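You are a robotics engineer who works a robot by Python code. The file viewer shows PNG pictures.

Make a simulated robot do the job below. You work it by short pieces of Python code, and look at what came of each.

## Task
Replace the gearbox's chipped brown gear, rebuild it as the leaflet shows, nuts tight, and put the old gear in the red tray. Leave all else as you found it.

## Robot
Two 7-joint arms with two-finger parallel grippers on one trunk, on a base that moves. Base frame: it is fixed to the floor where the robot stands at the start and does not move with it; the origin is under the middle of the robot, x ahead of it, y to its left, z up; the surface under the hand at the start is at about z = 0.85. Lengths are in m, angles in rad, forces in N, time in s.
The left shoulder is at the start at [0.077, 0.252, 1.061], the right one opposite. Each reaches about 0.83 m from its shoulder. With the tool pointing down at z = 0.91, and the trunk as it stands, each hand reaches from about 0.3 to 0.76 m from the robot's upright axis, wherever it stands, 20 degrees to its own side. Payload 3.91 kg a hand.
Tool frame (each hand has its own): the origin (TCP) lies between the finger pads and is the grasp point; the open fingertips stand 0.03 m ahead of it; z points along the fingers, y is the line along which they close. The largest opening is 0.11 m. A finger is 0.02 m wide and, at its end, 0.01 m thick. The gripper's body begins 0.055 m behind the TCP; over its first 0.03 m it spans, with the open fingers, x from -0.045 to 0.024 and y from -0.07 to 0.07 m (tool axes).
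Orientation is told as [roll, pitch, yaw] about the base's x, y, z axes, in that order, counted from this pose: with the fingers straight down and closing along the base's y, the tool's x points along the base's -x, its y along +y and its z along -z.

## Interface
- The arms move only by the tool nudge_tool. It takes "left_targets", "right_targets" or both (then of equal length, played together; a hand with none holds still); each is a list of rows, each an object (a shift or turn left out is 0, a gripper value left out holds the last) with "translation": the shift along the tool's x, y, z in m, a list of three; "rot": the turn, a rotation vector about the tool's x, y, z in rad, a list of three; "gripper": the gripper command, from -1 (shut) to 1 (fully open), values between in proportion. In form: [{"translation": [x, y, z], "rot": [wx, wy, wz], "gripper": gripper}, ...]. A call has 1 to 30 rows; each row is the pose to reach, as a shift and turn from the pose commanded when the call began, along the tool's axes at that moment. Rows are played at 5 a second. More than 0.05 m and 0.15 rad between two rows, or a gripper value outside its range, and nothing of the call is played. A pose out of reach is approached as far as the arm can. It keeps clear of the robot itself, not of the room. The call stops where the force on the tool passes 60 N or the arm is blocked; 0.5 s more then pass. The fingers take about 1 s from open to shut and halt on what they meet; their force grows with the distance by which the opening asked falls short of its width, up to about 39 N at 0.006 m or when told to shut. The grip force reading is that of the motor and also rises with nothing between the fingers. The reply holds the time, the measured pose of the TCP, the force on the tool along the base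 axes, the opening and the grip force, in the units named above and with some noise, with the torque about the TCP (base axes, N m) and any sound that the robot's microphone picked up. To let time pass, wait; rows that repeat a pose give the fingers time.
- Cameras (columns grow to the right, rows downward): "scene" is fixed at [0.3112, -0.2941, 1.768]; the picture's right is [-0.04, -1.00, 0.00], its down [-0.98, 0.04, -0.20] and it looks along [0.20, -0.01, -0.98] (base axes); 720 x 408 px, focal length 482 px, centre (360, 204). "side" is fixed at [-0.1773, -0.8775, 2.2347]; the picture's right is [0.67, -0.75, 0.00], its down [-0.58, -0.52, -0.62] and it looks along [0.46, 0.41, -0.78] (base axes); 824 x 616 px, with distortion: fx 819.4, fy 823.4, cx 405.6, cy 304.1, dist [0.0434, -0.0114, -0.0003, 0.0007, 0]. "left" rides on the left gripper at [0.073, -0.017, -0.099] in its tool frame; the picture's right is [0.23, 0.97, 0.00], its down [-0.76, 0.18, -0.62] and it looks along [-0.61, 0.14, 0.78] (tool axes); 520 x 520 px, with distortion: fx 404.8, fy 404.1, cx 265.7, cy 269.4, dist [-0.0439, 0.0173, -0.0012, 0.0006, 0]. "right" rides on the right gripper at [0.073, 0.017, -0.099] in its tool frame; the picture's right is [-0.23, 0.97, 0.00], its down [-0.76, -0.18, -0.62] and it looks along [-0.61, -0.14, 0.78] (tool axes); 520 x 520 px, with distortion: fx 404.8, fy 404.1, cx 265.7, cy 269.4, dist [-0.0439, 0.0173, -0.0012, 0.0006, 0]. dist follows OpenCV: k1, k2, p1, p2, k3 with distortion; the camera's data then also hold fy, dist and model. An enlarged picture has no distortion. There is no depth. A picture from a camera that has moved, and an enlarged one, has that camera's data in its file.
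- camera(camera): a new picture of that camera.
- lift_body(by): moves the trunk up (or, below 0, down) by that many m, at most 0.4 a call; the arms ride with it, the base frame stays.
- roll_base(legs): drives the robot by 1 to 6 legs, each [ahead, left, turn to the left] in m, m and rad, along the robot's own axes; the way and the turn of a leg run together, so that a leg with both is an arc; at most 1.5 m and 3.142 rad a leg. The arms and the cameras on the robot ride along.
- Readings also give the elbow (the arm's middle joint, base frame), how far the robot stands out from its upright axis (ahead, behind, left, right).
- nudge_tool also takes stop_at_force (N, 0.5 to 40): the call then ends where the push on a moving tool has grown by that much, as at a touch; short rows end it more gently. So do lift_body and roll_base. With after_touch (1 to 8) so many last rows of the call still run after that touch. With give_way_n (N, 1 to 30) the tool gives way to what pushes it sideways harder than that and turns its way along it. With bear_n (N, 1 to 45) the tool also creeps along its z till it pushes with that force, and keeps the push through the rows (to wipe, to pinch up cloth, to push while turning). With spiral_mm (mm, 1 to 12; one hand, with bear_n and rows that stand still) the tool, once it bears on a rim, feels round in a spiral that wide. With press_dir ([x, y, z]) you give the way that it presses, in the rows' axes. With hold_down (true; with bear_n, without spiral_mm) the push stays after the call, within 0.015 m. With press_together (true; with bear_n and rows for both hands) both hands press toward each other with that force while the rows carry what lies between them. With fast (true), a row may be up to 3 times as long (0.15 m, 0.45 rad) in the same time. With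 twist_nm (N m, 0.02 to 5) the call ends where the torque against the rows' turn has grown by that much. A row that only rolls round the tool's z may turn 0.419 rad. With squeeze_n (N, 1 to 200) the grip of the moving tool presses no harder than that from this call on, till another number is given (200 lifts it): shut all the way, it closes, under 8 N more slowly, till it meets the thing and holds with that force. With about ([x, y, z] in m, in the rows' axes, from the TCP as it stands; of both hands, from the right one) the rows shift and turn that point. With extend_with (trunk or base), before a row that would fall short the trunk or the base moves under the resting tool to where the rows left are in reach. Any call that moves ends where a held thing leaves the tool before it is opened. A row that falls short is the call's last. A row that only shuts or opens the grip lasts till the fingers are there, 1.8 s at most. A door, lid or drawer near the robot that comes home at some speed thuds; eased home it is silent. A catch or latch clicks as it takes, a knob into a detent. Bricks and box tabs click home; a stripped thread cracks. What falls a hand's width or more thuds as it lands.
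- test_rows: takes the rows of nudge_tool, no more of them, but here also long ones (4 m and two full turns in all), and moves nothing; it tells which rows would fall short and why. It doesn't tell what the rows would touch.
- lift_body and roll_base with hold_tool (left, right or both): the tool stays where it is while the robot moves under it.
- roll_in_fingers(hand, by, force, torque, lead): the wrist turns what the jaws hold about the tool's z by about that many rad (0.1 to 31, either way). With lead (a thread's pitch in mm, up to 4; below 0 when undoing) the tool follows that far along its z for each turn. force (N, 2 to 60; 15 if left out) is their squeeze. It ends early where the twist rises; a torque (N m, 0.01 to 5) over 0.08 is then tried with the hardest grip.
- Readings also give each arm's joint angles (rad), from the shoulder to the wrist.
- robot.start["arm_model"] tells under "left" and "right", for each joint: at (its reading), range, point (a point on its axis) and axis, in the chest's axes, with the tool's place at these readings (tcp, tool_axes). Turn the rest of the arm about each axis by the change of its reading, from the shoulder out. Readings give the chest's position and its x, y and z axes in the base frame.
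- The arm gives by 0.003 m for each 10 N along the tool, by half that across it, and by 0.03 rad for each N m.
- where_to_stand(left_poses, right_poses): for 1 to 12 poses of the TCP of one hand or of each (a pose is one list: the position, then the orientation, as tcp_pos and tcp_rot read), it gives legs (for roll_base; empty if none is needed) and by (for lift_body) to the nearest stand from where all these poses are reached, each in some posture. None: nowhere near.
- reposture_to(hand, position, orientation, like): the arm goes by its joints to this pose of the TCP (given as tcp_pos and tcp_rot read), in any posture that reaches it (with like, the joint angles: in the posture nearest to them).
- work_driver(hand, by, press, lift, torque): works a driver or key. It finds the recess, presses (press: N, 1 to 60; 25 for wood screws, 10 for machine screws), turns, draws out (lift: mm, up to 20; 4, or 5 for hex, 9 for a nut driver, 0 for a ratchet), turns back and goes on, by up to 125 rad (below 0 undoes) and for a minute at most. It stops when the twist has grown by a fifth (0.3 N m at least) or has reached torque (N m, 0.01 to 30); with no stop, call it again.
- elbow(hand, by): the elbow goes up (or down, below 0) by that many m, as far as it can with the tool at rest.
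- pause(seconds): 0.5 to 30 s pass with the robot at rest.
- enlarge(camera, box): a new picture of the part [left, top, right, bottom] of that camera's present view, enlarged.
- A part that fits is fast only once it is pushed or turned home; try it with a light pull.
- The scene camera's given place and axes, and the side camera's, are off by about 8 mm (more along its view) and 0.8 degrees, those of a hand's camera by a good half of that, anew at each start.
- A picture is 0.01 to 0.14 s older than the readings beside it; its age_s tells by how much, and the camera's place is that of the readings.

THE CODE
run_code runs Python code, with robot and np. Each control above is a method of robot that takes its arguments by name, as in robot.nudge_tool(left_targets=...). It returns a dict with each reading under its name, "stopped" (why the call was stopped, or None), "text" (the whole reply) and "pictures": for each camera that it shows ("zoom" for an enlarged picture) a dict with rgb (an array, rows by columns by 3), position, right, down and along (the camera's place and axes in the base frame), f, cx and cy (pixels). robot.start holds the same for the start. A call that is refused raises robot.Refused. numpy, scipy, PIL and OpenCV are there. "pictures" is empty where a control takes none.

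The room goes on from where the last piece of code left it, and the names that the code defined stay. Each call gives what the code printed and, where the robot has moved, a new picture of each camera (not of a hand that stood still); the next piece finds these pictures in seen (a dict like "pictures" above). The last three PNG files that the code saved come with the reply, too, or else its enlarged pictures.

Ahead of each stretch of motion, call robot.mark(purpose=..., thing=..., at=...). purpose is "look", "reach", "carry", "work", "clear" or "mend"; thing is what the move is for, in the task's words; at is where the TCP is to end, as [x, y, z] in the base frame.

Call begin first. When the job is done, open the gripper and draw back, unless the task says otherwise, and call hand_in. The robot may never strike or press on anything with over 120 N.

Request:
begin()

```text
The code runs in /workdir/runs/start0.
time_s: 0.0
left_tcp_pos: [0.4325, 0.0202, 1.1097]
left_tcp_rot: [0.001, 0.0, 0.002]
left_contact_force: [-0.3, 1.0, 0.4]
left_moment: [-0.02, 0.0, -0.02]
left_gripper_width: 0.11
left_grasp_force: 0.2
left_joint angles: [2.402, 0.206, -1.157, 1.616, 1.881, -2.011, 1.538]
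left_elbow: [0.3954, 0.2967, 1.1597]
right_tcp_pos: [0.3861, -0.456, 1.0936]
right_tcp_rot: [0.0, 0.0, 0.001]
right_contact_force: [-0.1, 0.1, 0.1]
right_moment: [0.0, 0.01, 0.01]
right_gripper_width: 0.11
right_grasp_force: 0.1
right_joint angles: [0.586, 1.998, 0.339, 1.855, 2.091, -1.765, 0.407]
right_elbow: [0.1042, -0.5493, 1.2108]
trunk travel left (down, up): [-0.324, 0.19]
robot x, y, heading: [0.0011, 0.0011, 0.004]
stands out: [0.486, 0.312, 0.362, 0.627]
chest position: [0.061, 0.0, 1.0714]
chest axes: [[0.8451, 0.0, -0.5346], [0.0, 1.0, 0.0], [0.5346, 0.0, 0.8451]]
at 0 s; pictures: scene, right, left, side
```

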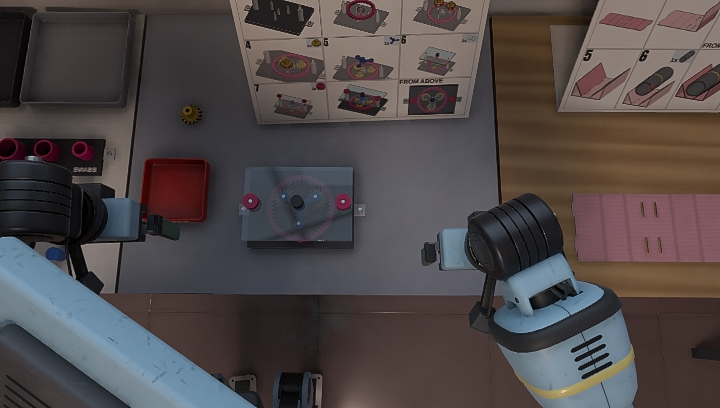

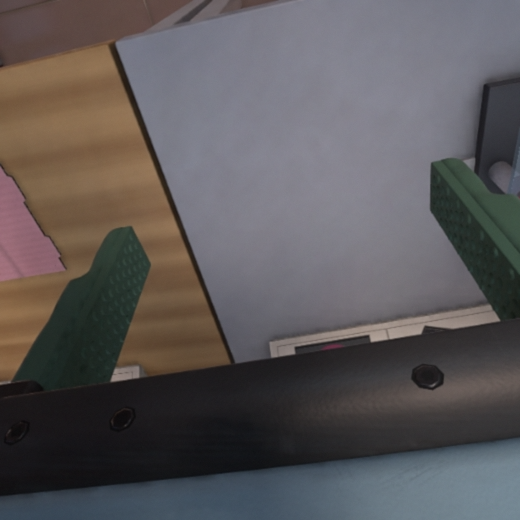

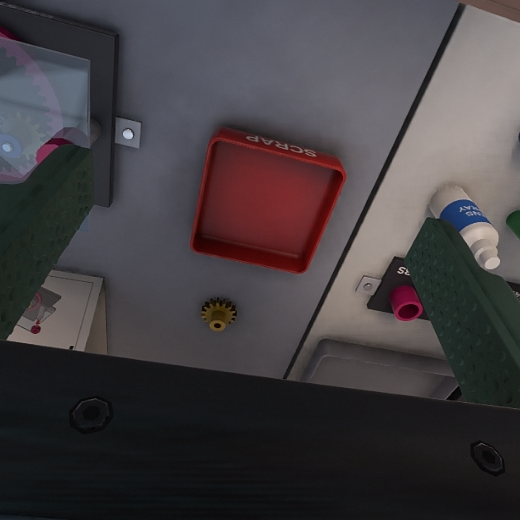

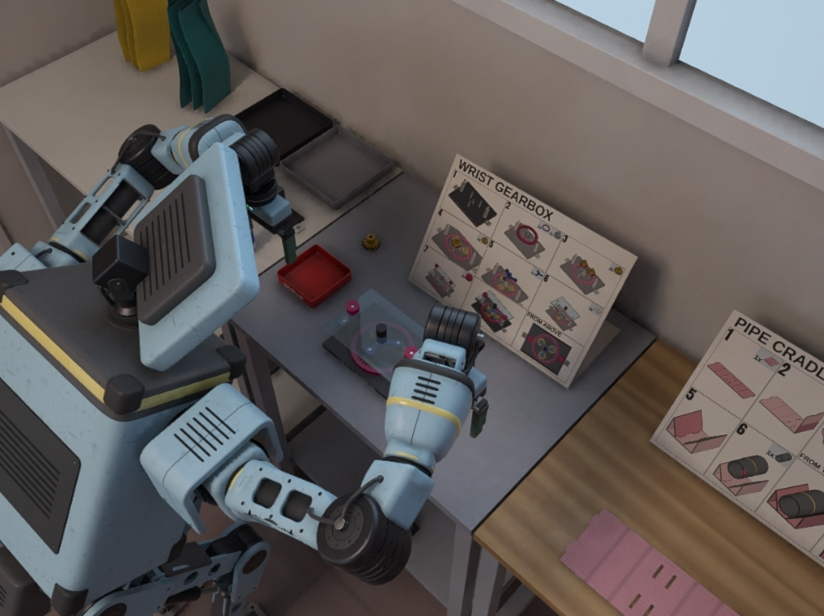

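```python
from PIL import Image
import cv2
def zoom(cam, box, name):
    r = robot.enlarge(camera=cam, box=box)
    p = r['pictures']['zoom']
    Image.fromarray(p['rgb']).save(name)
    return p
z1 = zoom('scene',[225,0,495,130],'a.png')
z2 = zoom('side',[400,140,650,400],'b.png')
z3 = zoom('scene',[230,150,380,260],'c.png')
print({k:v for k,v in z3.items() if k!='rgb'}, z3['rgb'].shape)
print(robot.start.keys())
print(robot.start['arm_model'])
```

```text
{'position': array([ 0.3112, -0.2941,  1.768 ]), 'right': array([-0.045, -0.999,  0.   ]), 'down': array([-0.9792,  0.0441, -0.1978]), 'along': array([ 0.1976, -0.0089, -0.9802]), 'f': 1789.0, 'cx': 564.0, 'cy': 200.3, 'age_s': 0.092} (408, 720, 3)
dict_keys(['stopped', 'text', 'time_s', 'left_tcp_pos', 'left_tcp_rot', 'left_contact_force', 'left_moment', 'left_gripper_width', 'left_grasp_force', 'left_joint angles', 'left_elbow', 'right_tcp_pos', 'right_tcp_rot', 'right_contact_force', 'right_moment', 'right_gripper_width', 'right_grasp_force', 'right_joint angles', 'right_elbow', 'trunk travel left (down, up)', 'robot x, y, heading', 'stands out', 'chest position', 'chest axes', 'pictures', 'arm_model'])
{'left': {'at': [2.4007, 0.20665, -1.15628, 1.6167, 1.88181, -2.0101, 1.53711], 'range': [[-1.15192, 2.96706], [-0.40143, 2.56563], [-2.56563, 2.56563], [0.03491, 2.51327], [-2.86234, 2.86234], [-2.00713, 2.00713], [-3.00197, 3.00197]], 'point': [[0.02, 0.182, 0.0], [0.02, 0.252, 0.0], [0.0859, 0.2725, 0.0721], [0.2347, 0.2934, 0.2527], [0.2346, 0.2095, 0.3119], [0.1927, 0.0205, 0.3906], [0.2221, 0.0205, 0.3442]], 'axis': [[0.0, -1.0, 0.0], [-0.7379, 0.0, 0.6749], [-0.6605, -0.2053, -0.7222], [0.7312, -0.3941, -0.5568], [0.2004, 0.9043, -0.3769], [-0.8446, -0.0355, -0.5343], [-0.5346, 0.0004, 0.8451]], 'slides': [False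, False, False, False, False, False, False], 'tcp': [0.2943, 0.0205, 0.2301], 'tool_axes': [[-0.8451, -0.0017, -0.5346], [-0.0013, 1.0, -0.0013], [0.5346, -0.0004, -0.8451]]}, 'right': {'at': [0.58591, 1.99805, 0.33894, 1.85616, 2.09143, -1.76488, 0.40701], 'range': [[-1.15192, 2.96706], [-0.40143, 2.56563], [-2.56563, 2.56563], [0.03491, 2.51327], [-2.86234, 2.86234], [-2.00713, 2.00713], [-3.00197, 3.00197]], 'point': [[0.02, -0.182, 0.0], [0.02, -0.252, 0.0], [-0.0029, -0.3429, 0.0345], [-0.0377, -0.5507, 0.1381], [0.0256, -0.5376, 0.218], [0.163, -0.4565, 0.3528], [0.1925, -0.4565, 0.3063]], 'axis': [[0.0, -1.0, 0.0], [-0.8332, 0.0, -0.553], [-0.2292, -0.9101, 0.3453], [-0.7517, 0.3908, 0.5312], [0.6579, 0.3884, 0.6452], [0.3341, -0.9184, 0.2121], [0.5353, -0.0003, -0.8447]], 'slides': [False, False, False, False, False, False, False], 'tcp': [0.2647, -0.4565, 0.1923], 'tool_axes': [[-0.8447, 0.0002, -0.5353], [0.0003, 1.0, -0.0002], [0.5353, -0.0003, -0.8447]]}}
at 0 s; pictures: a.png, b.png, c.png
```

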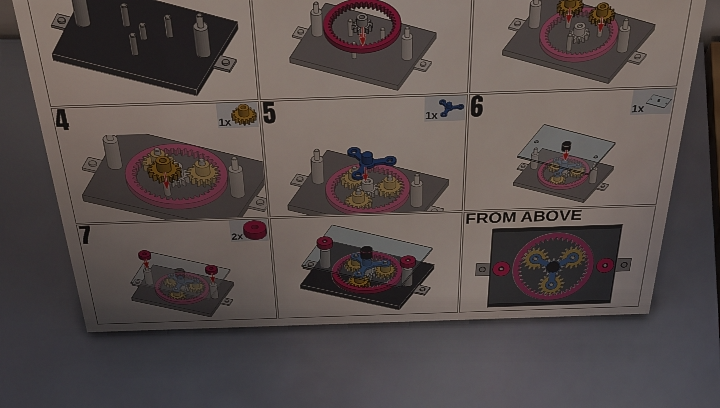

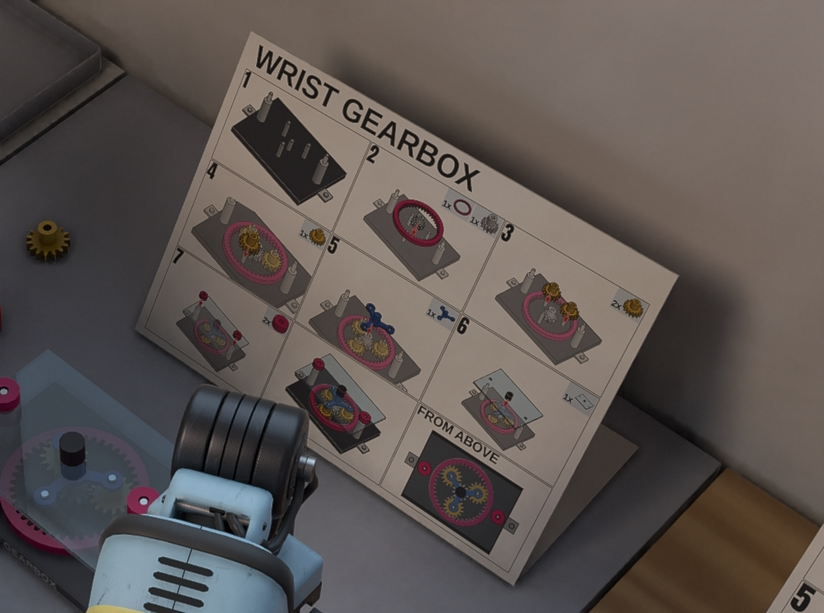

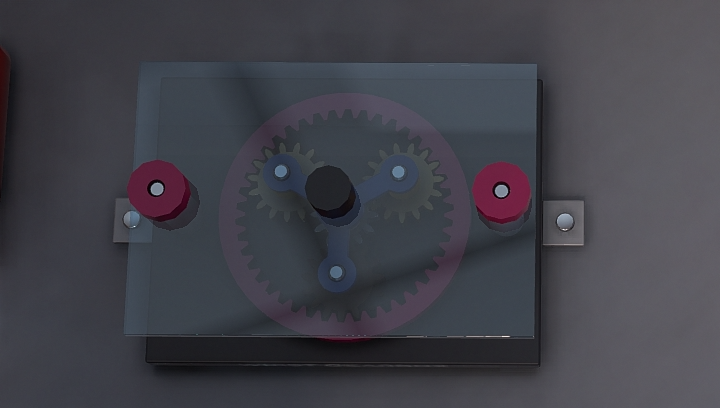

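```python
def zoomb(cam, box, name, gain=1.0):
    r = robot.enlarge(camera=cam, box=box)
    p = r['pictures']['zoom']
    im = np.clip(p['rgb'].astype(float)*gain,0,255).astype(np.uint8)
    Image.fromarray(im).save(name)
    return p
z1 = zoomb('scene',[235,0,400,85],'a.png',1.7)
z2 = zoomb('scene',[320,30,480,122],'b.png',1.7)
z3 = zoomb('scene',[262,172,342,246],'c.png',2.2)
```

```text
at 0 s; pictures: a.png, b.png, c.png
```

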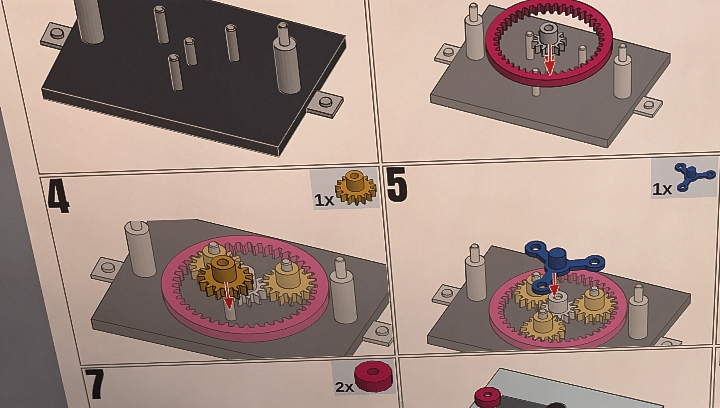

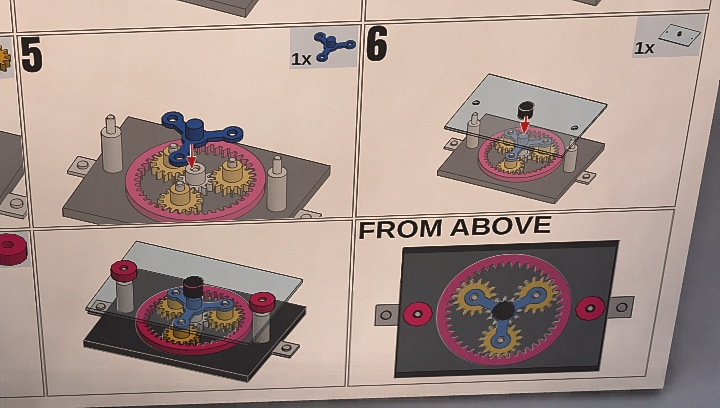

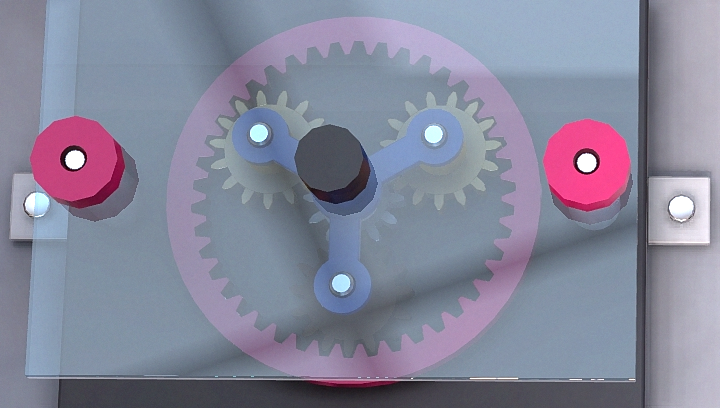

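```python
z4 = zoomb('side',[315,280,445,390],'a.png',1.7)
z5 = zoomb('left',[180,275,260,355],'b.png',1.7)
z6 = zoomb('left',[0,10,180,230],'c.png',1.7)
```

```text
at 0 s; pictures: a.png, b.png, c.png
```

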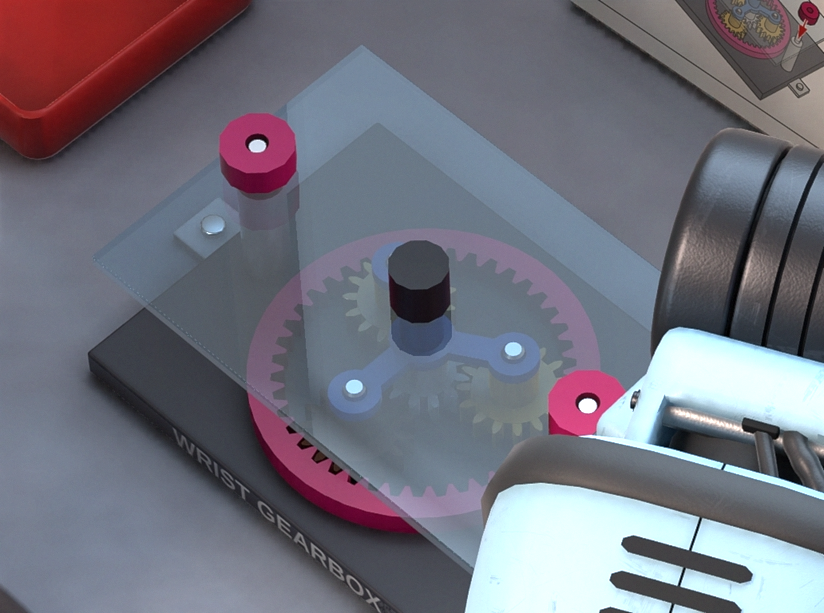

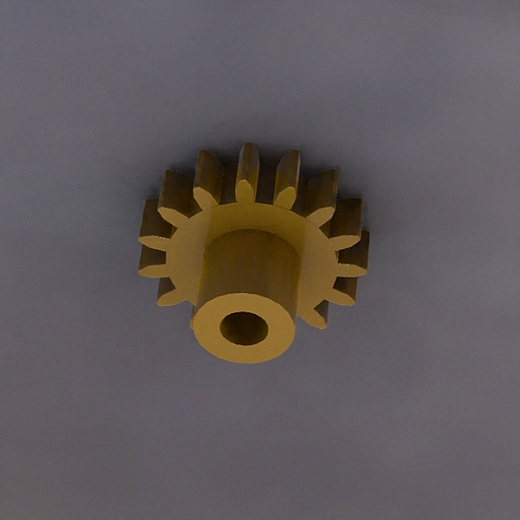

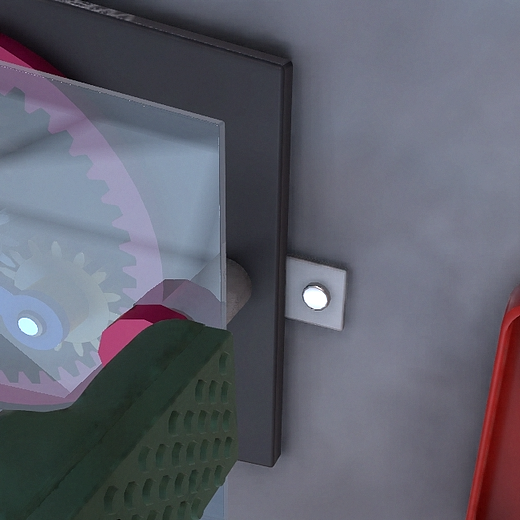

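```python
def ray(p,u,v):
    if 'dist' in p and p.get('dist') is not None:
        K=np.array([[p['f'],0,p['cx']],[0,p.get('fy',p['f']),p['cy']],[0,0,1]])
        x,y=cv2.undistortPoints(np.array([[[u,v]]],float),K,np.array(p['dist'],float))[0,0]
    else:
        x,y=(u-p['cx'])/p['f'],(v-p['cy'])/p['f']
    d=np.array(p['along'])+x*np.array(p['right'])+y*np.array(p['down'])
    return np.array(p['position'],float), d/np.linalg.norm(d)
def tri(obs):
    A=np.zeros((3,3));b=np.zeros(3);R=[]
    for p,u,v in obs:
        o,d=ray(p,u,v);M=np.eye(3)-np.outer(d,d);A+=M;b+=M@o;R.append((o,M))
    X=np.linalg.solve(A,b)
    return X,[float(np.linalg.norm(M@(X-o))) for o,M in R]
def onz(p,u,v,z):
    o,d=ray(p,u,v);return o+d*(z-o[2])/d[2]
np.set_printoptions(precision=4,suppress=True)
for n,obs in dict(ls=[(z3,75,159),(z4,257,146)],rs=[(z3,587,161),(z4,588,405)],knob=[(z3,331,158),(z4,419,264)],pn=[(z3,341,284),(z4,354,387)],pr=[(z3,433,133),(z4,514,350)],lt=[(z3,36,205),(z4,213,226)],lt2=[(z3,36,205),(z6,315,296)],lt3=[(z4,213,226),(z6,315,296)],pl=[(z3,258,133),(z6,29,326)]).items():
    print(n,*tri(obs))
S=robot.start['pictures']
print({k:v for k,v in S['left'].items() if k!='rgb'})
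z7=zoomb('scene',[130,90,250,230],'a.png',1.7)
z8=zoomb('side',[265,215,395,315],'b.png',1.7)
z9=zoomb('right',[420,60,520,220],'c.png',1.3)
```

```text
ls [ 0.4977 -0.119   0.952 ] [0.01031308789723089, 0.010313087897230969]
rs [ 0.4927 -0.2793  0.9464] [0.011605961379920243, 0.011605961379920073]
knob [ 0.4946 -0.1997  0.9553] [0.01104000055009117, 0.01104000055009123]
pn [ 0.4612 -0.1977  0.9155] [0.011373356145386952, 0.011373356145386903]
pr [ 0.5113 -0.2281  0.9123] [0.011510752201875038, 0.0115107522018749]
lt [ 0.4982 -0.0901  0.8796] [0.0106970959747464, 0.010697095974746405]
lt2 [ 0.4929 -0.0828  0.8882] [0.004711002906647855, 0.004711002906648]
lt3 [ 0.5114 -0.0882  0.863 ] [0.0027680013429171335, 0.002768001342917152]
pl [ 0.5079 -0.1627  0.9215] [0.005788701211492919, 0.0057887012114927775]
{'position': array([0.3592, 0.0009, 1.2098]), 'right': array([-0.2279,  0.9736, -0.0004]), 'down': array([0.7617, 0.1786, 0.6229]), 'along': array([ 0.6065,  0.1416, -0.7823]), 'f': 404.8, 'cx': 265.7, 'cy': 269.4, 'fy': 404.1, 'dist': array([-0.0439,  0.0173, -0.0012,  0.0006,  0.    ]), 'model': 'radial', 'age_s': 0.034}
at 0 s; pictures: a.png, b.png, c.png
```

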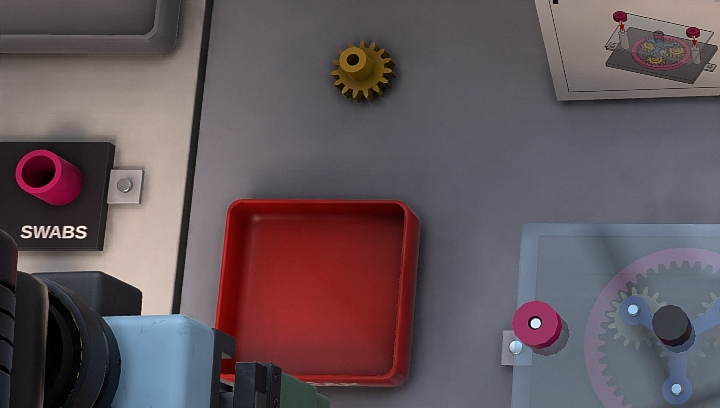

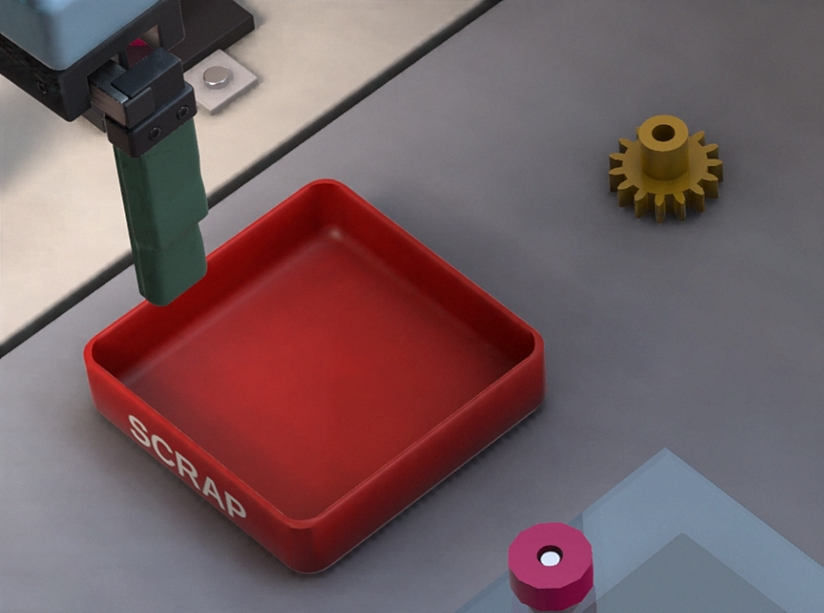

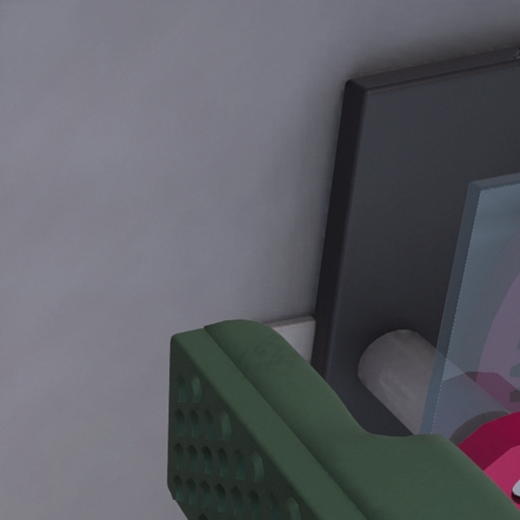

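```python
f1=zoomb('right',[40,210,180,350],'a.png',2.0)
f2=zoomb('right',[400,140,520,260],'b.png',2.0)
f3=zoomb('right',[0,0,520,520],'c.png',1.5)
print({k:v for k,v in f1.items() if k!='rgb'})
print({k:v for k,v in f2.items() if k!='rgb'})
print({k:v for k,v in f3.items() if k!='rgb'})
print(robot.enlarge(camera='right',box=[0,0,520,520])['text'])
```

```text
{'position': array([ 0.3127, -0.439 ,  1.191 ]), 'right': array([ 0.226 ,  0.9741, -0.0007]), 'down': array([ 0.7609, -0.1761,  0.6245]), 'along': array([ 0.6083, -0.1416, -0.781 ]), 'f': 1469.6, 'cx': 831.7, 'cy': 219.9, 'age_s': 0.048}
{'position': array([ 0.3127, -0.439 ,  1.191 ]), 'right': array([ 0.226 ,  0.9741, -0.0007]), 'down': array([ 0.7609, -0.1761,  0.6245]), 'along': array([ 0.6083, -0.1416, -0.781 ]), 'f': 1704.1, 'cx': -567.8, 'cy': 556.5, 'age_s': 0.048}
{'position': array([ 0.3127, -0.439 ,  1.191 ]), 'right': array([ 0.226 ,  0.9741, -0.0007]), 'down': array([ 0.7609, -0.1761,  0.6245]), 'along': array([ 0.6083, -0.1416, -0.781 ]), 'f': 393.6, 'cx': 266.2, 'cy': 268.6, 'age_s': 0.048}
0.97 times; it has an f, cx and cy of its own
at 0 s; pictures: a.png, b.png, c.png
```

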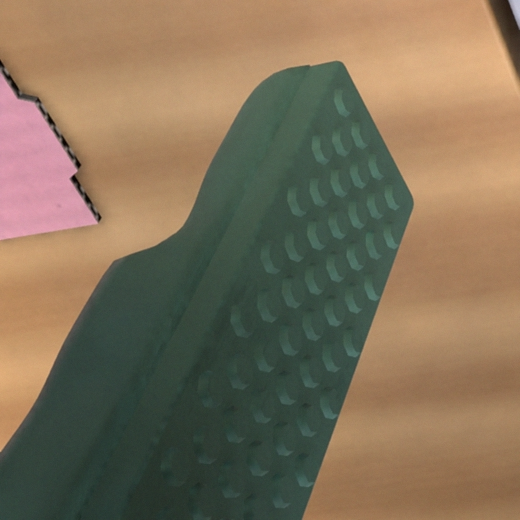

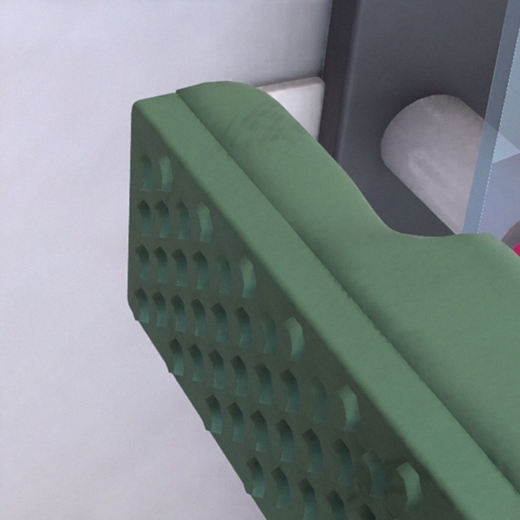

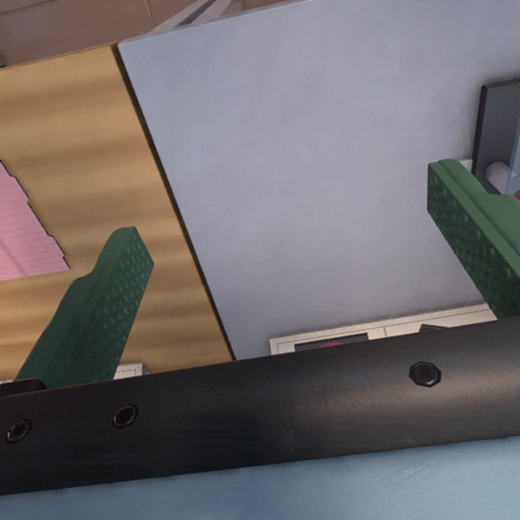

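```python
from scipy.spatial.transform import Rotation as Rot, Slerp
from scipy.optimize import least_squares
R0=np.diag([-1.,1.,-1.])
def Rtool(rpy): return Rot.from_euler('xyz',rpy).as_matrix()@R0
def camR(p):
    M=np.array([p['right'],p['down'],p['along']],float).T
    U,_,Vt=np.linalg.svd(M); return U@Vt
def proj(p,X,c=None):
    R=camR(p);o=np.array(p['position'],float)
    if c is not None:
        o=o+R@c[:3];R=R@Rot.from_rotvec(c[3:]).as_matrix()
    q=(np.atleast_2d(X)-o)@R
    return np.stack([p['f']*q[:,0]/q[:,2]+p['cx'],p['f']*q[:,1]/q[:,2]+p['cy']],1)
st=robot.start
P=np.array(st['right_tcp_pos']);R=Rtool(st['right_tcp_rot'])
for y in(-.055,.055):
    for x in (.01,-.01):
        X=P+R@np.array([x,y,.03]);print(x,y,proj(f1 if y<0 else f2,X))
print(R.T@(f1['position']-P), R.T@camR(f1))
r=robot.camera(camera='right');print(r.keys());print(r['text'])
g1=zoomb('left',[0,120,120,240],'a.png',2.5)
g2=zoomb('left',[385,200,505,320],'b.png',2.5)
P=np.array(st['left_tcp_pos']);R=Rtool(st['left_tcp_rot'])
for y in(-.055,.055):
    for x in (.01,-.01):
        X=P+R@np.array([x,y,.03]);print(x,y,proj(g1 if y<0 else g2,X))
print(R.T@(g1['position']-P), R.T@camR(g1))
f4=zoomb('scene',[405,200,525,300],'c.png',2.0)
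```

```text
0.01 -0.055 [[279.4875  35.5538]]
-0.01 -0.055 [[362.9168 188.8712]]
0.01 0.055 [[92.6016 67.607 ]]
-0.01 0.055 [[ 90.5519 287.7057]]
[ 0.0734  0.0171 -0.0974] [[-0.227  -0.7607 -0.6081]
 [ 0.9739 -0.1769 -0.1422]
 [ 0.0007 -0.6245  0.781 ]]
dict_keys(['stopped', 'text', 'taken', 'pictures'])
taken
0.01 -0.055 [[517.5682 150.4094]]
-0.01 -0.055 [[516.3221 365.349 ]]
0.01 0.055 [[153.2817  76.4754]]
-0.01 0.055 [[ 56.4593 253.6016]]
[ 0.0733 -0.0191 -0.1001] [[ 0.226  -0.762  -0.6068]
 [ 0.9741  0.1777  0.1396]
 [ 0.0014 -0.6227  0.7825]]
at 0 s; pictures: a.png, b.png, c.png
```

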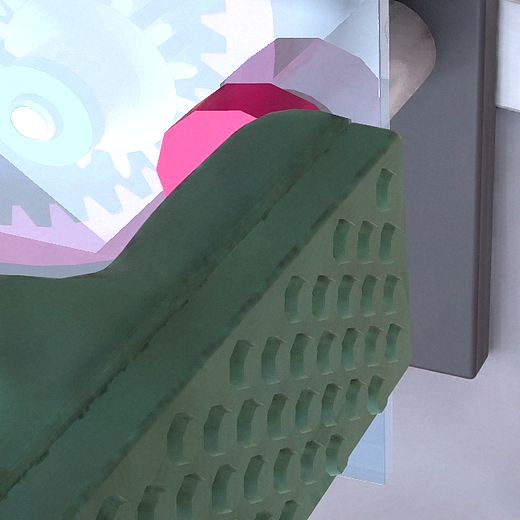

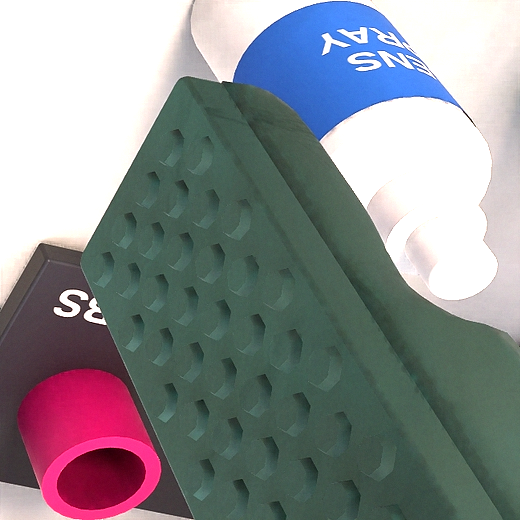

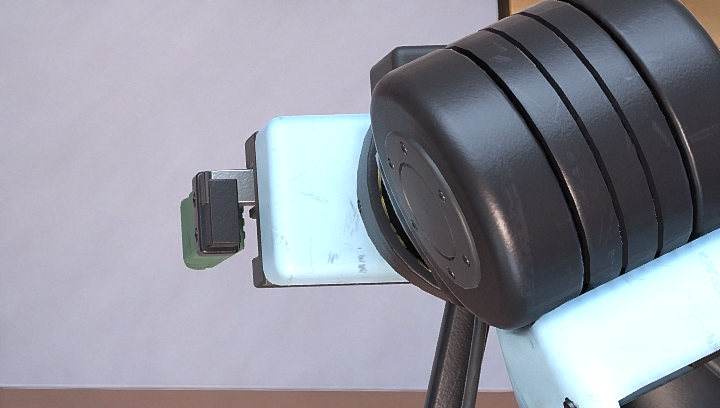

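```python
CAMS=['scene','side','left','right']
OBS=[]  # (cam, pic, name, u, v, sigma_px)
def add(cam,p,sig=1.5,**pts):
    for n,(u,v) in pts.items(): OBS.append((cam,p,n,u,v,sig))
add('scene',z3,ls=(75,159),rs=(587,161),knob=(331,158),pn=(341,284),pr=(433,133),pl=(258,133),lt=(36,205))
add('side',z4,ls=(257,146),rs=(588,405),knob=(419,264),pn=(354,387),pr=(514,350),lt=(213,225))
add('left',z6,lt=(315,297),pl=(29,326))
add('left',z5,spare=(244,328))
add('scene',z7,spare=(352,60),sw=(124,184))
add('side',z8,spare=(663,132),sw=(216,75))
add('left',g1,pl=(29,122))
h1=zoomb('left',[330,250,410,330],'a.png',1.3)
# nominal camera frames in tool axes
def nomcam(side):
    s=1 if side=='right' else -1
    M=np.array([[-0.2265*s,-0.7613,-0.6075],[0.974,-0.1773*s,-0.141*s],[0,-0.6236,0.7817]])
    U,_,Vt=np.linalg.svd(M);return np.array([0.0733,0.017*s,-0.099]),U@Vt
def toolpic(side,p):
    o,M=nomcam(side);q=dict(p);q.update(position=o,right=M[:,0],down=M[:,1],along=M[:,2]);return q
FOBS=[('right',toolpic('right',f1),[.01,-.055,.03],341,60),('right',toolpic('right',f1),[-.01,-.055,.03],415,205),
('right',toolpic('right',f2),[.01,.055,.03],133,101),('right',toolpic('right',f2),[-.01,.055,.03],127,305),
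('left',toolpic('left',g1),[.01,-.055,.03],399,131),('left',toolpic('left',g1),[-.01,-.055,.03],411,372),
('left',toolpic('left',g2),[.01,.055,.03],182,75),('left',toolpic('left',g2),[-.01,.055,.03],80,260)]
for side in('right','left'):
    def res(c):
        r=[(proj(p,np.array(X),c)[0]-[u,v])/2 for s,p,X,u,v in FOBS if s==side]
        return np.concatenate(r+[c[:3]/.004,c[3:]/.007])
    s=least_squares(res,np.zeros(6),x_scale=.001);print(side,s.x,s.fun)
h2=zoomb('scene',[440,240,560,320],'b.png',1.7)
h3=zoomb('side',[420,470,540,570],'c.png',1.7)
```

```text
right [-0.0053 -0.003  -0.0028 -0.0032  0.002   0.0059] [-0.6896 -0.8426  1.1462  0.482  -0.4681 -1.5592  0.1382  2.0013 -1.3247
 -0.741  -0.6912 -0.4527  0.2865  0.8358]
left [ 0.0006 -0.0027  0.0129 -0.0059 -0.0002  0.0118] [ 0.2202  0.2156  0.2924 -0.4279  0.9039 -2.0881 -1.5673  2.4546  0.1608
 -0.6851  3.2201 -0.8367 -0.0334  1.6925]
at 0 s; pictures: a.png, b.png, c.png
```

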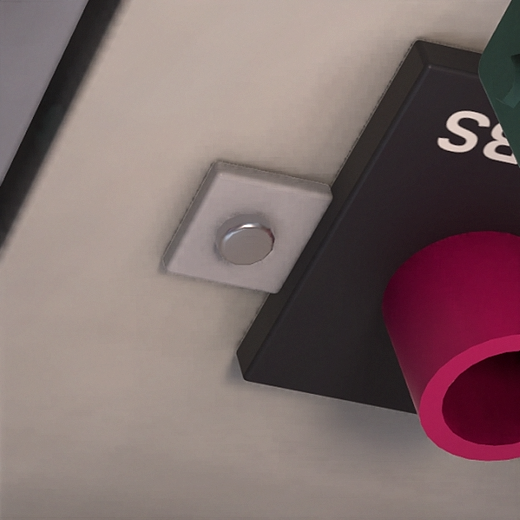

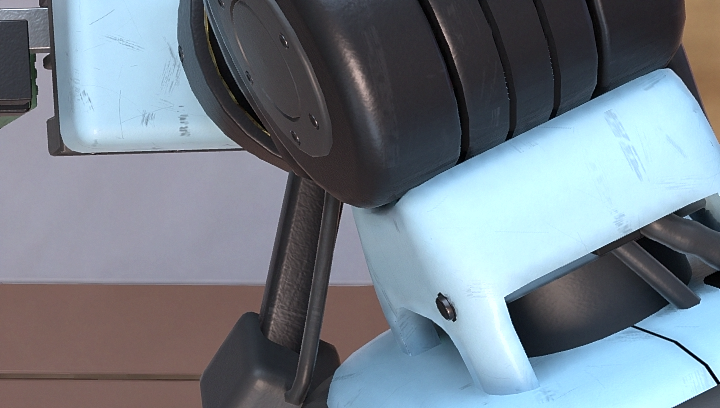

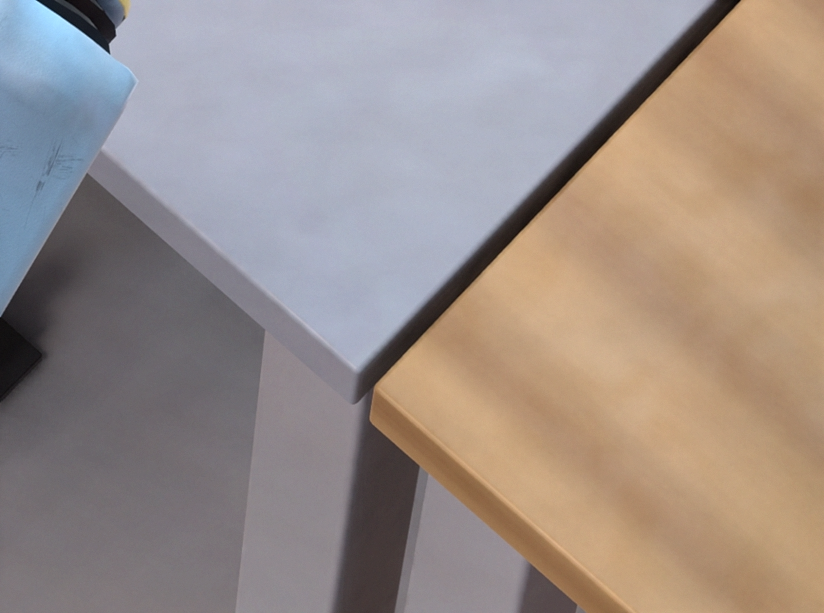

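```python
add('left',h1,sw=(247,245))
add('side',h3,sig=3,tc=(359,371)); add('right',f3,sig=1,tc=(118,43))
ZPRI={'tc':(0.85,0.004),'lt':(0.855,0.004)}
def bundle(verbose=True):
    names=sorted({o[2] for o in OBS if sum(1 for q in OBS if q[2]==o[2])>1})
    X0=np.array([tri([(p,u,v) for c,p,n,u,v,s in OBS if n==m])[0] for m in names])
    keys=sorted({(o[0],tuple(o[1]['position'])) for o in OBS if o[0] in('left','right')})
    nk=len(keys)
    def unpack(x): return dict(zip(CAMS,x[:24].reshape(4,6))),dict(zip(keys,x[24:24+6*nk].reshape(-1,6))),dict(zip(names,x[24+6*nk:].reshape(-1,3)))
    def res(x,show=False):
        C,K,X=unpack(x);r=[]
        for c,p,n,u,v,s in OBS:
            if n in X:
                cc=C[c]+K.get((c,tuple(p['position'])),0)
                e=proj(p,X[n],cc)[0]-[u,v];r.append(e/s)
                if show and np.abs(e/s).max()>1.5:print('  res',c,n,e)
        for c,p,Xt,u,v in FOBS: r.append((proj(p,np.array(Xt),C[c])[0]-[u,v])/3)
        for c in CAMS:
            k=1 if c in('scene','side') else .55
            r+= [C[c][:3]/(np.array([.008,.008,.02])*k),C[c][3:]/(.014*k)]
        for k in K.values(): r+=[k[:3]/.0007,k[3:]/.0015]
        for n,(z,s) in ZPRI.items():
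            if n in X:r.append([(X[n][2]-z)/s])
        for grp in LEVEL:
            for n in grp[1:]:
                if n in X and grp[0] in X: r.append([(X[n][2]-X[grp[0]][2])/.0002])
        return np.concatenate(r)
    s=least_squares(res,np.concatenate([np.zeros(24+6*nk),X0.ravel()]),x_scale=.001)
    C,K,X=unpack(s.x);res(s.x,True)
    sd=np.sqrt(np.diag(np.linalg.inv(s.jac.T@s.jac)));Cs,_,Xs=unpack(sd)
    if verbose:
        for c in CAMS:print(c,C[c])
        for n in names:print(n,X[n],Xs[n])
        print('cost',s.cost)
    return C,X
LEVEL=[['ls','rs'],['pn','pl','pr'],['lt','rt']]
C,X=bundle()
for n,(u,v) in dict(nutL=(544,161),nutR=(630,161),knL=(294,158),knR=(367,158)).items(): print(n,onz(z3,u,v,.93))
```

```text
scene [ 0.0044 -0.006   0.0062  0.0141 -0.0012 -0.0095]
side [-0.0026 -0.0005  0.0125 -0.0024 -0.002   0.0059]
left [ 0.0007 -0.0025  0.0129 -0.0041 -0.0007  0.0116]
right [-0.0047 -0.0026 -0.0027 -0.0007 -0.0013  0.0047]
knob [ 0.5063 -0.1952  0.9387] [0.0017 0.0019 0.0026]
ls [ 0.5103 -0.1125  0.9321] [0.0017 0.002  0.0023]
lt [ 0.5117 -0.0826  0.8576] [0.0017 0.0018 0.0021]
pl [ 0.5253 -0.1656  0.8967] [0.0016 0.0018 0.0019]
pn [ 0.4733 -0.1928  0.8967] [0.0015 0.0018 0.0019]
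pr [ 0.5231 -0.2242  0.8967] [0.0016 0.0018 0.0019]
rs [ 0.5039 -0.2762  0.9321] [0.0016 0.0018 0.0022]
spare [0.7089 0.0255 0.8768] [0.0031 0.0022 0.0029]
sw [0.6338 0.1842 0.8561] [0.0042 0.0038 0.0052]
tc [ 0.334  -0.5652  0.8485] [0.0017 0.0021 0.0037]
cost 11.740727987627556
nutL [ 0.4872 -0.2583  0.93  ]
nutR [ 0.4859 -0.2859  0.93  ]
knL [ 0.4918 -0.1779  0.93  ]
knR [ 0.4907 -0.2014  0.93  ]
at 0 s; pictures: none, as the robot has not moved
```

```python
CMD={h:[np.array(st[h+'_tcp_pos'],float),Rtool([0,0,st[h+'_tcp_rot'][2]]),0.11] for h in('left','right')}
LOG=[]
def show(r,hands=('left','right')):
    LOG.append(r)
    print('t',r['time_s'],'stopped:',r['stopped'])
    for h in hands:
        if h+'_tcp_pos' in r: print(' ',h,'pos',r[h+'_tcp_pos'],'rot',r[h+'_tcp_rot'],'F',r[h+'_contact_force'],'M',r[h+'_moment'],'w',r[h+'_gripper_width'],'gf',r[h+'_grasp_force'],'cmd',CMD[h][0])
    for l in r['text'].split('\n'):
        if not any(l.startswith(k) for k in('time_s','left_','right_','trunk','robot x','stands','chest')):print('  >',l)
def plan(h,wps,rpy=None,w=None,step=.04,acc=.015,blend=.03,n=None,wspan=(0,1),rspan=(0,1),last=None):
    P,R,w0=CMD[h];pts=[P]+[np.array(p,float) for p in wps]
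    d=[pts[0]]
    for i in range(1,len(pts)-1):
        a,b,c=pts[i-1:i+2];la,lc=np.linalg.norm(a-b),np.linalg.norm(c-b)
        k=min(blend,la*(.5 if i>1 else .7),lc*(.5 if i<len(pts)-2 else .7))
        p0=b+(a-b)/la*k;p2=b+(c-b)/lc*k
        d+=[(1-t)**2*p0+2*t*(1-t)*b+t*t*p2 for t in np.linspace(0,1,12)]
    d=np.array(d+[pts[-1]]);s=np.r_[0,np.cumsum(np.linalg.norm(np.diff(d,axis=0),axis=1))];L=s[-1]
    R1=R if rpy is None else Rtool(rpy);rv=Rot.from_matrix(R.T@R1).as_rotvec()
    def prof(n):
        i=np.arange(n);return np.minimum(np.minimum((i+1)*acc,(last or acc*.6)+(n-1-i)*acc),step)
    def span(f,sp): return np.clip((f-sp[0])/(sp[1]-sp[0]),0,1)
    if n is None:
        n=1
        while True:
            v=prof(n);f=np.r_[0,np.cumsum(v)/v.sum()]
            if v.sum()>=L and np.diff(span(f,rspan)).max()*np.linalg.norm(rv)<.14:break
            n+=1
    v=prof(n);f=np.cumsum(v)/v.sum();rows=[]
    for k in f:
        p=np.array([np.interp(k*L,s,d[:,j]) for j in range(3)])
        row={'translation':(R.T@(p-P)).tolist(),'rot':(rv*span(k,rspan)).tolist()}
        if w is not None: row['gripper']=float(np.clip((w0+(w-w0)*span(k,wspan))/.055-1,-1,1))
        rows.append(row)
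    return rows,[pts[-1],R1,w0 if w is None else w]
def sync(h,r):
    CMD[h][0]=np.array(r[h+'_tcp_pos'],float);CMD[h][1]=Rtool(r[h+'_tcp_rot'])
def go(h,wps,opts={},**k):
    rows,end=plan(h,wps,**k)
    r=robot.nudge_tool(**{h+'_targets':rows},**opts);CMD[h]=end
    if r['stopped']: sync(h,r)
    show(r,(h,));return r
def go2(L,Rr,opts={}):
    n=max(len(plan('left',**L)[0]),len(plan('right',**Rr)[0]))
    a,ea=plan('left',n=n,**L);b,eb=plan('right',n=n,**Rr)
    r=robot.nudge_tool(left_targets=a,right_targets=b,**opts);CMD['left']=ea;CMD['right']=eb
    if r['stopped']: sync('left',r);sync('right',r)
    show(r);return r
def test(h,wps,**k):
    print(robot.test_rows(**{h+'_targets':plan(h,wps,**k)[0]})['text'])
test('right',[[.504,-.276,1.03],[.504,-.276,.95]])
test('left',[[.510,-.1125,1.03],[.510,-.1125,.95]])
test('left',[[.473,-.193,1.0],[.473,-.193,.905]])
test('left',[[.709,.0255,1.0],[.709,.0255,.89]])
```

```text
every row is in reach
every row is in reach
left hand would fall short: row 6, 7, 8, 9, 10, 11 (row 6: the arm would meet the robot's body; short by 0.025 m and 0.0 rad; no clear posture reaches the last pose from here; it does with the base 0.0 m ahead and -0.1 to the left; it does with the tool turned by [-0.262, 0.0, 0.0] rad about the base axes; with extend_with the robot looks for a place from which the rows are in reach)
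left hand would fall short: row 8, 9, 10, 11, 12, 13 (row 8: the arm is stretched; short by 0.019 m and 0.0 rad; no clear posture reaches the last pose from here; it does with the base 0.1 m ahead and 0.0 to the left; it does with the tool turned by [0.0, -0.524, 0.0] rad about the base axes; with extend_with the robot looks for a place from which the rows are in reach)
at 0 s; pictures: scene, side
```

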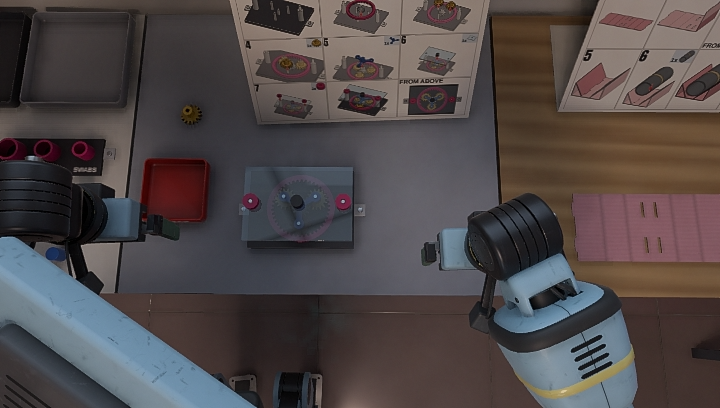

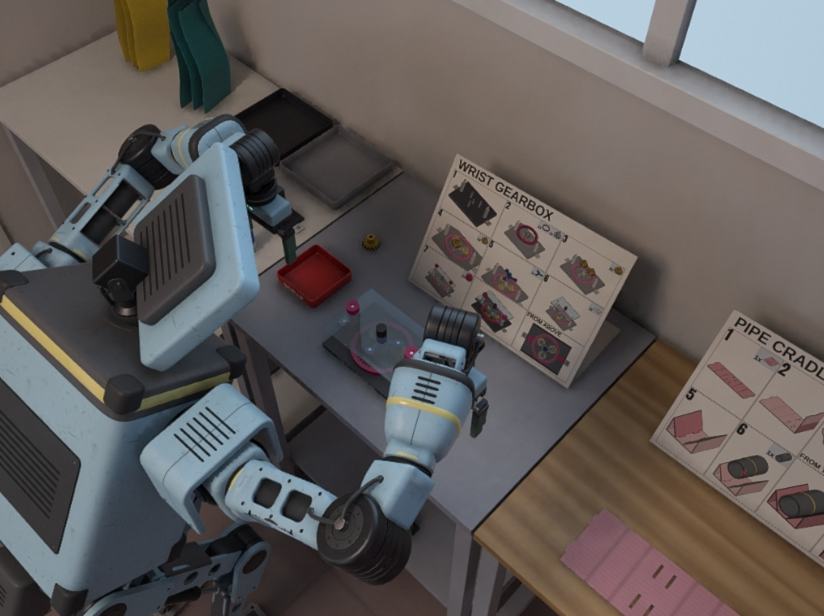

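```python
Lp=[[.510,-.1125,.95,0,0,0],[.473,-.193,.905,0,0,0],[.473,-.193,.99,0,0,0],[.709,.0255,.892,0,0,0],[.709,.0255,.96,0,0,0],[.55,.04,.9,0,0,0],[.43,-.03,.882,0,0,0]]
Rp=[[.504,-.276,.95,0,0,0],[.506,-.195,.92,0,0,0],[.506,-.195,1.0,0,0,0],[.56,-.45,.885,0,0,0],[.43,-.37,.882,0,0,0]]
print(robot.where_to_stand(left_poses=Lp,right_poses=Rp)['text'])
print(robot.where_to_stand(right_poses=Rp+Lp)['text'])
print(robot.where_to_stand(left_poses=Lp)['text'])
for yaw in(0,-.5,-.9):
    test('left',[[.473,-.193,1.0],[.473,-.193,.905]],rpy=[0,0,yaw],rspan=(0,.6))
test('left',[[.68,.0255,.97],[.709,.0255,.94],[.709,.0255,.892]])
test('right',[[.510,-.1125,1.0],[.510,-.1125,.95]])
_=zoomb('side',[0,330,480,616],'a.png',2.0)
```

```text
legs: [[0.075, -0.15, 0.0], [0.0, 0.0, -0.262]]
by: 0.1
legs: [[0.075, 0.0, 0.0], [0.0, 0.0, 0.262]]
by: 0.0
legs: [[0.075, -0.075, 0.0], [0.0, 0.0, -0.262]]
by: 0.0
left hand would fall short: row 6, 7, 8, 9, 10, 11 (row 6: the arm would meet the robot's body; short by 0.025 m and 0.0 rad; no clear posture reaches the last pose from here; it does with the base 0.0 m ahead and -0.1 to the left; it does with the tool turned by [-0.262, 0.0, 0.0] rad about the base axes; with extend_with the robot looks for a place from which the rows are in reach)
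left hand would fall short: row 6, 7, 8, 9, 10, 11 (row 6: the arm would meet the robot's body; short by 0.025 m and 0.07 rad; no clear posture reaches the last pose from here; it does with the base 0.0 m ahead and -0.1 to the left; it does with the tool turned by [-0.227, 0.122, 0.0] rad about the base axes; with extend_with the robot looks for a place from which the rows are in reach)
left hand would fall short: row 7, 8, 9, 10, 11, 12, 13 (row 7: the arm would meet the robot's body; short by 0.021 m and 0.087 rad; no clear posture reaches the last pose from here; it does with the base 0.0 m ahead and -0.1 to the left; it does with the tool turned by [-0.209, -0.157, 0.0] rad about the base axes; with extend_with the robot looks for a place from which the rows are in reach)
left hand would fall short: row 9, 10, 11, 12 (row 9: the arm is stretched; short by 0.033 m and 0.0 rad; no clear posture reaches the last pose from here; it does with the base 0.1 m ahead and 0.0 to the left; it does with the tool turned by [0.0, -0.524, 0.0] rad about the base axes; with extend_with the robot looks for a place from which the rows are in reach)
right hand would fall short: row 11, 12, 13 (row 11: joint 2 at its end (1 is at the shoulder); short by 0.037 m and 0.0 rad; another posture of the arm reaches the last pose; with extend_with the robot looks for a place from which the rows are in reach)
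at 0 s; pictures: scene, side, a.png
```

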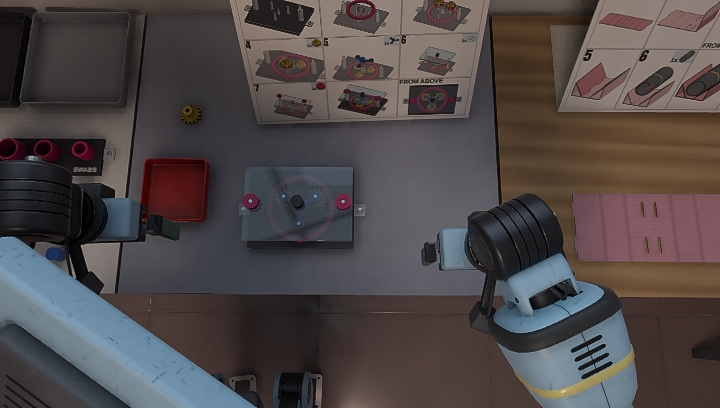

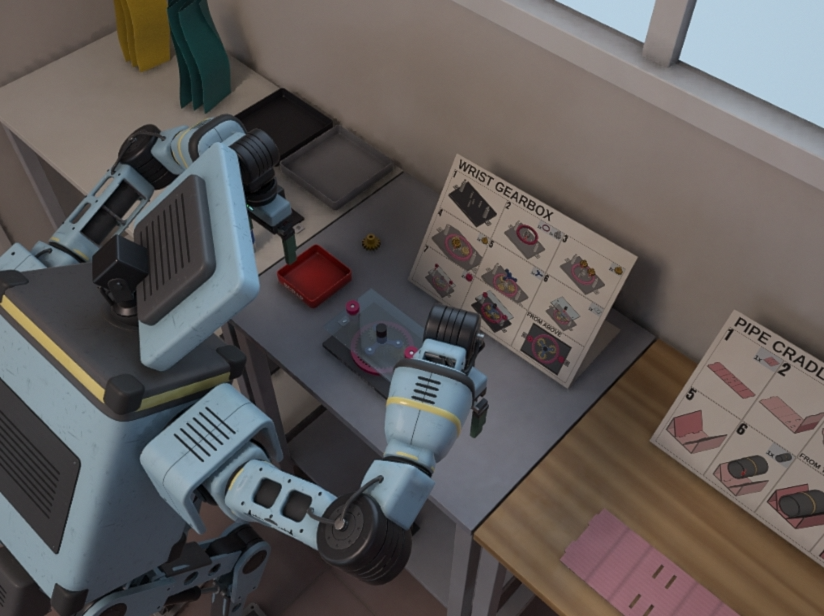

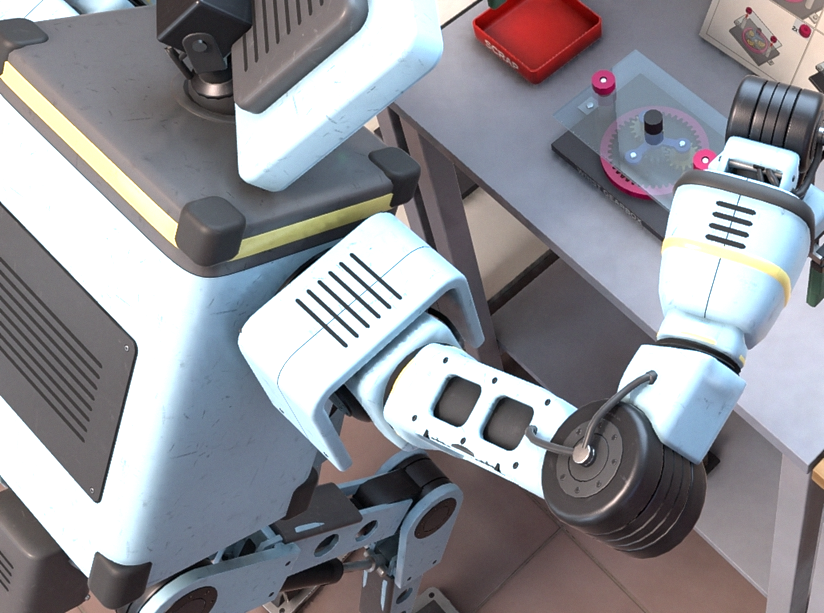

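```python
import time
def rel(p,s):
    dx,dy,th=s;c,sn=np.cos(th),np.sin(th);x,y=p[0]-dx,p[1]-dy
    return np.array([c*x+sn*y,-sn*x+c*y,p[2]]),(p[3] if len(p)>3 else 0)-th
def tstand(h,seq,s):
    P,R,_=CMD[h];rows=[]
    for p in seq:
        q,yaw=rel(p,s);rows.append({'translation':(R.T@(q-P)).tolist(),'rot':Rot.from_matrix(R.T@Rtool([0,0,yaw])).as_rotvec().tolist()})
    return robot.test_rows(**{h+'_targets':rows})['text']
Ls=[[.510,-.1125,1.02],[.510,-.1125,.95],[.43,-.03,.97],[.43,-.03,.882],[.473,-.193,.99],[.473,-.193,.905],[.55,.04,.95],[.709,.0255,.96],[.709,.0255,.892],[.473,-.193,.99],[.473,-.193,.905]]
Rs=[[.504,-.276,1.02],[.504,-.276,.95],[.43,-.37,.882],[.506,-.195,1.0],[.506,-.195,.92],[.56,-.45,1.0],[.56,-.45,.885]]
t=time.time()
for s in [(.03,-.15,0),(.05,-.15,0),(.05,-.18,0),(.075,-.15,0),(.075,-.19,0),(.1,-.18,0),(.05,-.12,-.1),(.075,-.1,-.2)]:
    print(s,'L:',tstand('left',Ls,s)[:140],'| R:',tstand('right',Rs,s)[:140])
print(time.time()-t)
```

```text
(0.03, -0.15, 0) L: every row is in reach | R: right hand would fall short: row 4, 5, 6 (row 4: joint 2 at its end (1 is at the shoulder); short by 0.086 m and 0.0 rad; another posture of
(0.05, -0.15, 0) L: every row is in reach | R: right hand would fall short: row 4, 5, 6 (row 4: joint 2 at its end (1 is at the shoulder); short by 0.08 m and 0.0 rad; another posture of 
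(0.05, -0.18, 0) L: every row is in reach | R: right hand would fall short: row 1, 2, 4, 5, 6 (row 1: joint 2 at its end (1 is at the shoulder); short by 0.025 m and 0.0 rad; another post
(0.075, -0.15, 0) L: every row is in reach | R: right hand would fall short: row 4, 5, 6 (row 4: joint 2 at its end (1 is at the shoulder); short by 0.075 m and 0.0 rad; another posture of
(0.075, -0.19, 0) L: every row is in reach | R: right hand would fall short: row 1, 2, 4, 5, 6 (row 1: joint 2 at its end (1 is at the shoulder); short by 0.028 m and 0.0 rad; another post
(0.1, -0.18, 0) L: every row is in reach | R: right hand would fall short: row 1, 2, 4, 5, 6 (row 1: joint 2 at its end (1 is at the shoulder); short by 0.012 m and 0.0 rad; another post
(0.05, -0.12, -0.1) L: every row is in reach | R: right hand would fall short: row 1, 2, 4, 5, 6 (row 1: joint 2 at its end (1 is at the shoulder); short by 0.016 m and 0.0 rad; another post
(0.075, -0.1, -0.2) L: every row is in reach | R: right hand would fall short: row 1, 2, 4, 5, 6 (row 1: joint 2 at its end (1 is at the shoulder); short by 0.035 m and 0.017 rad; another po
6.6006035804748535
at 0 s; pictures: scene, side
```

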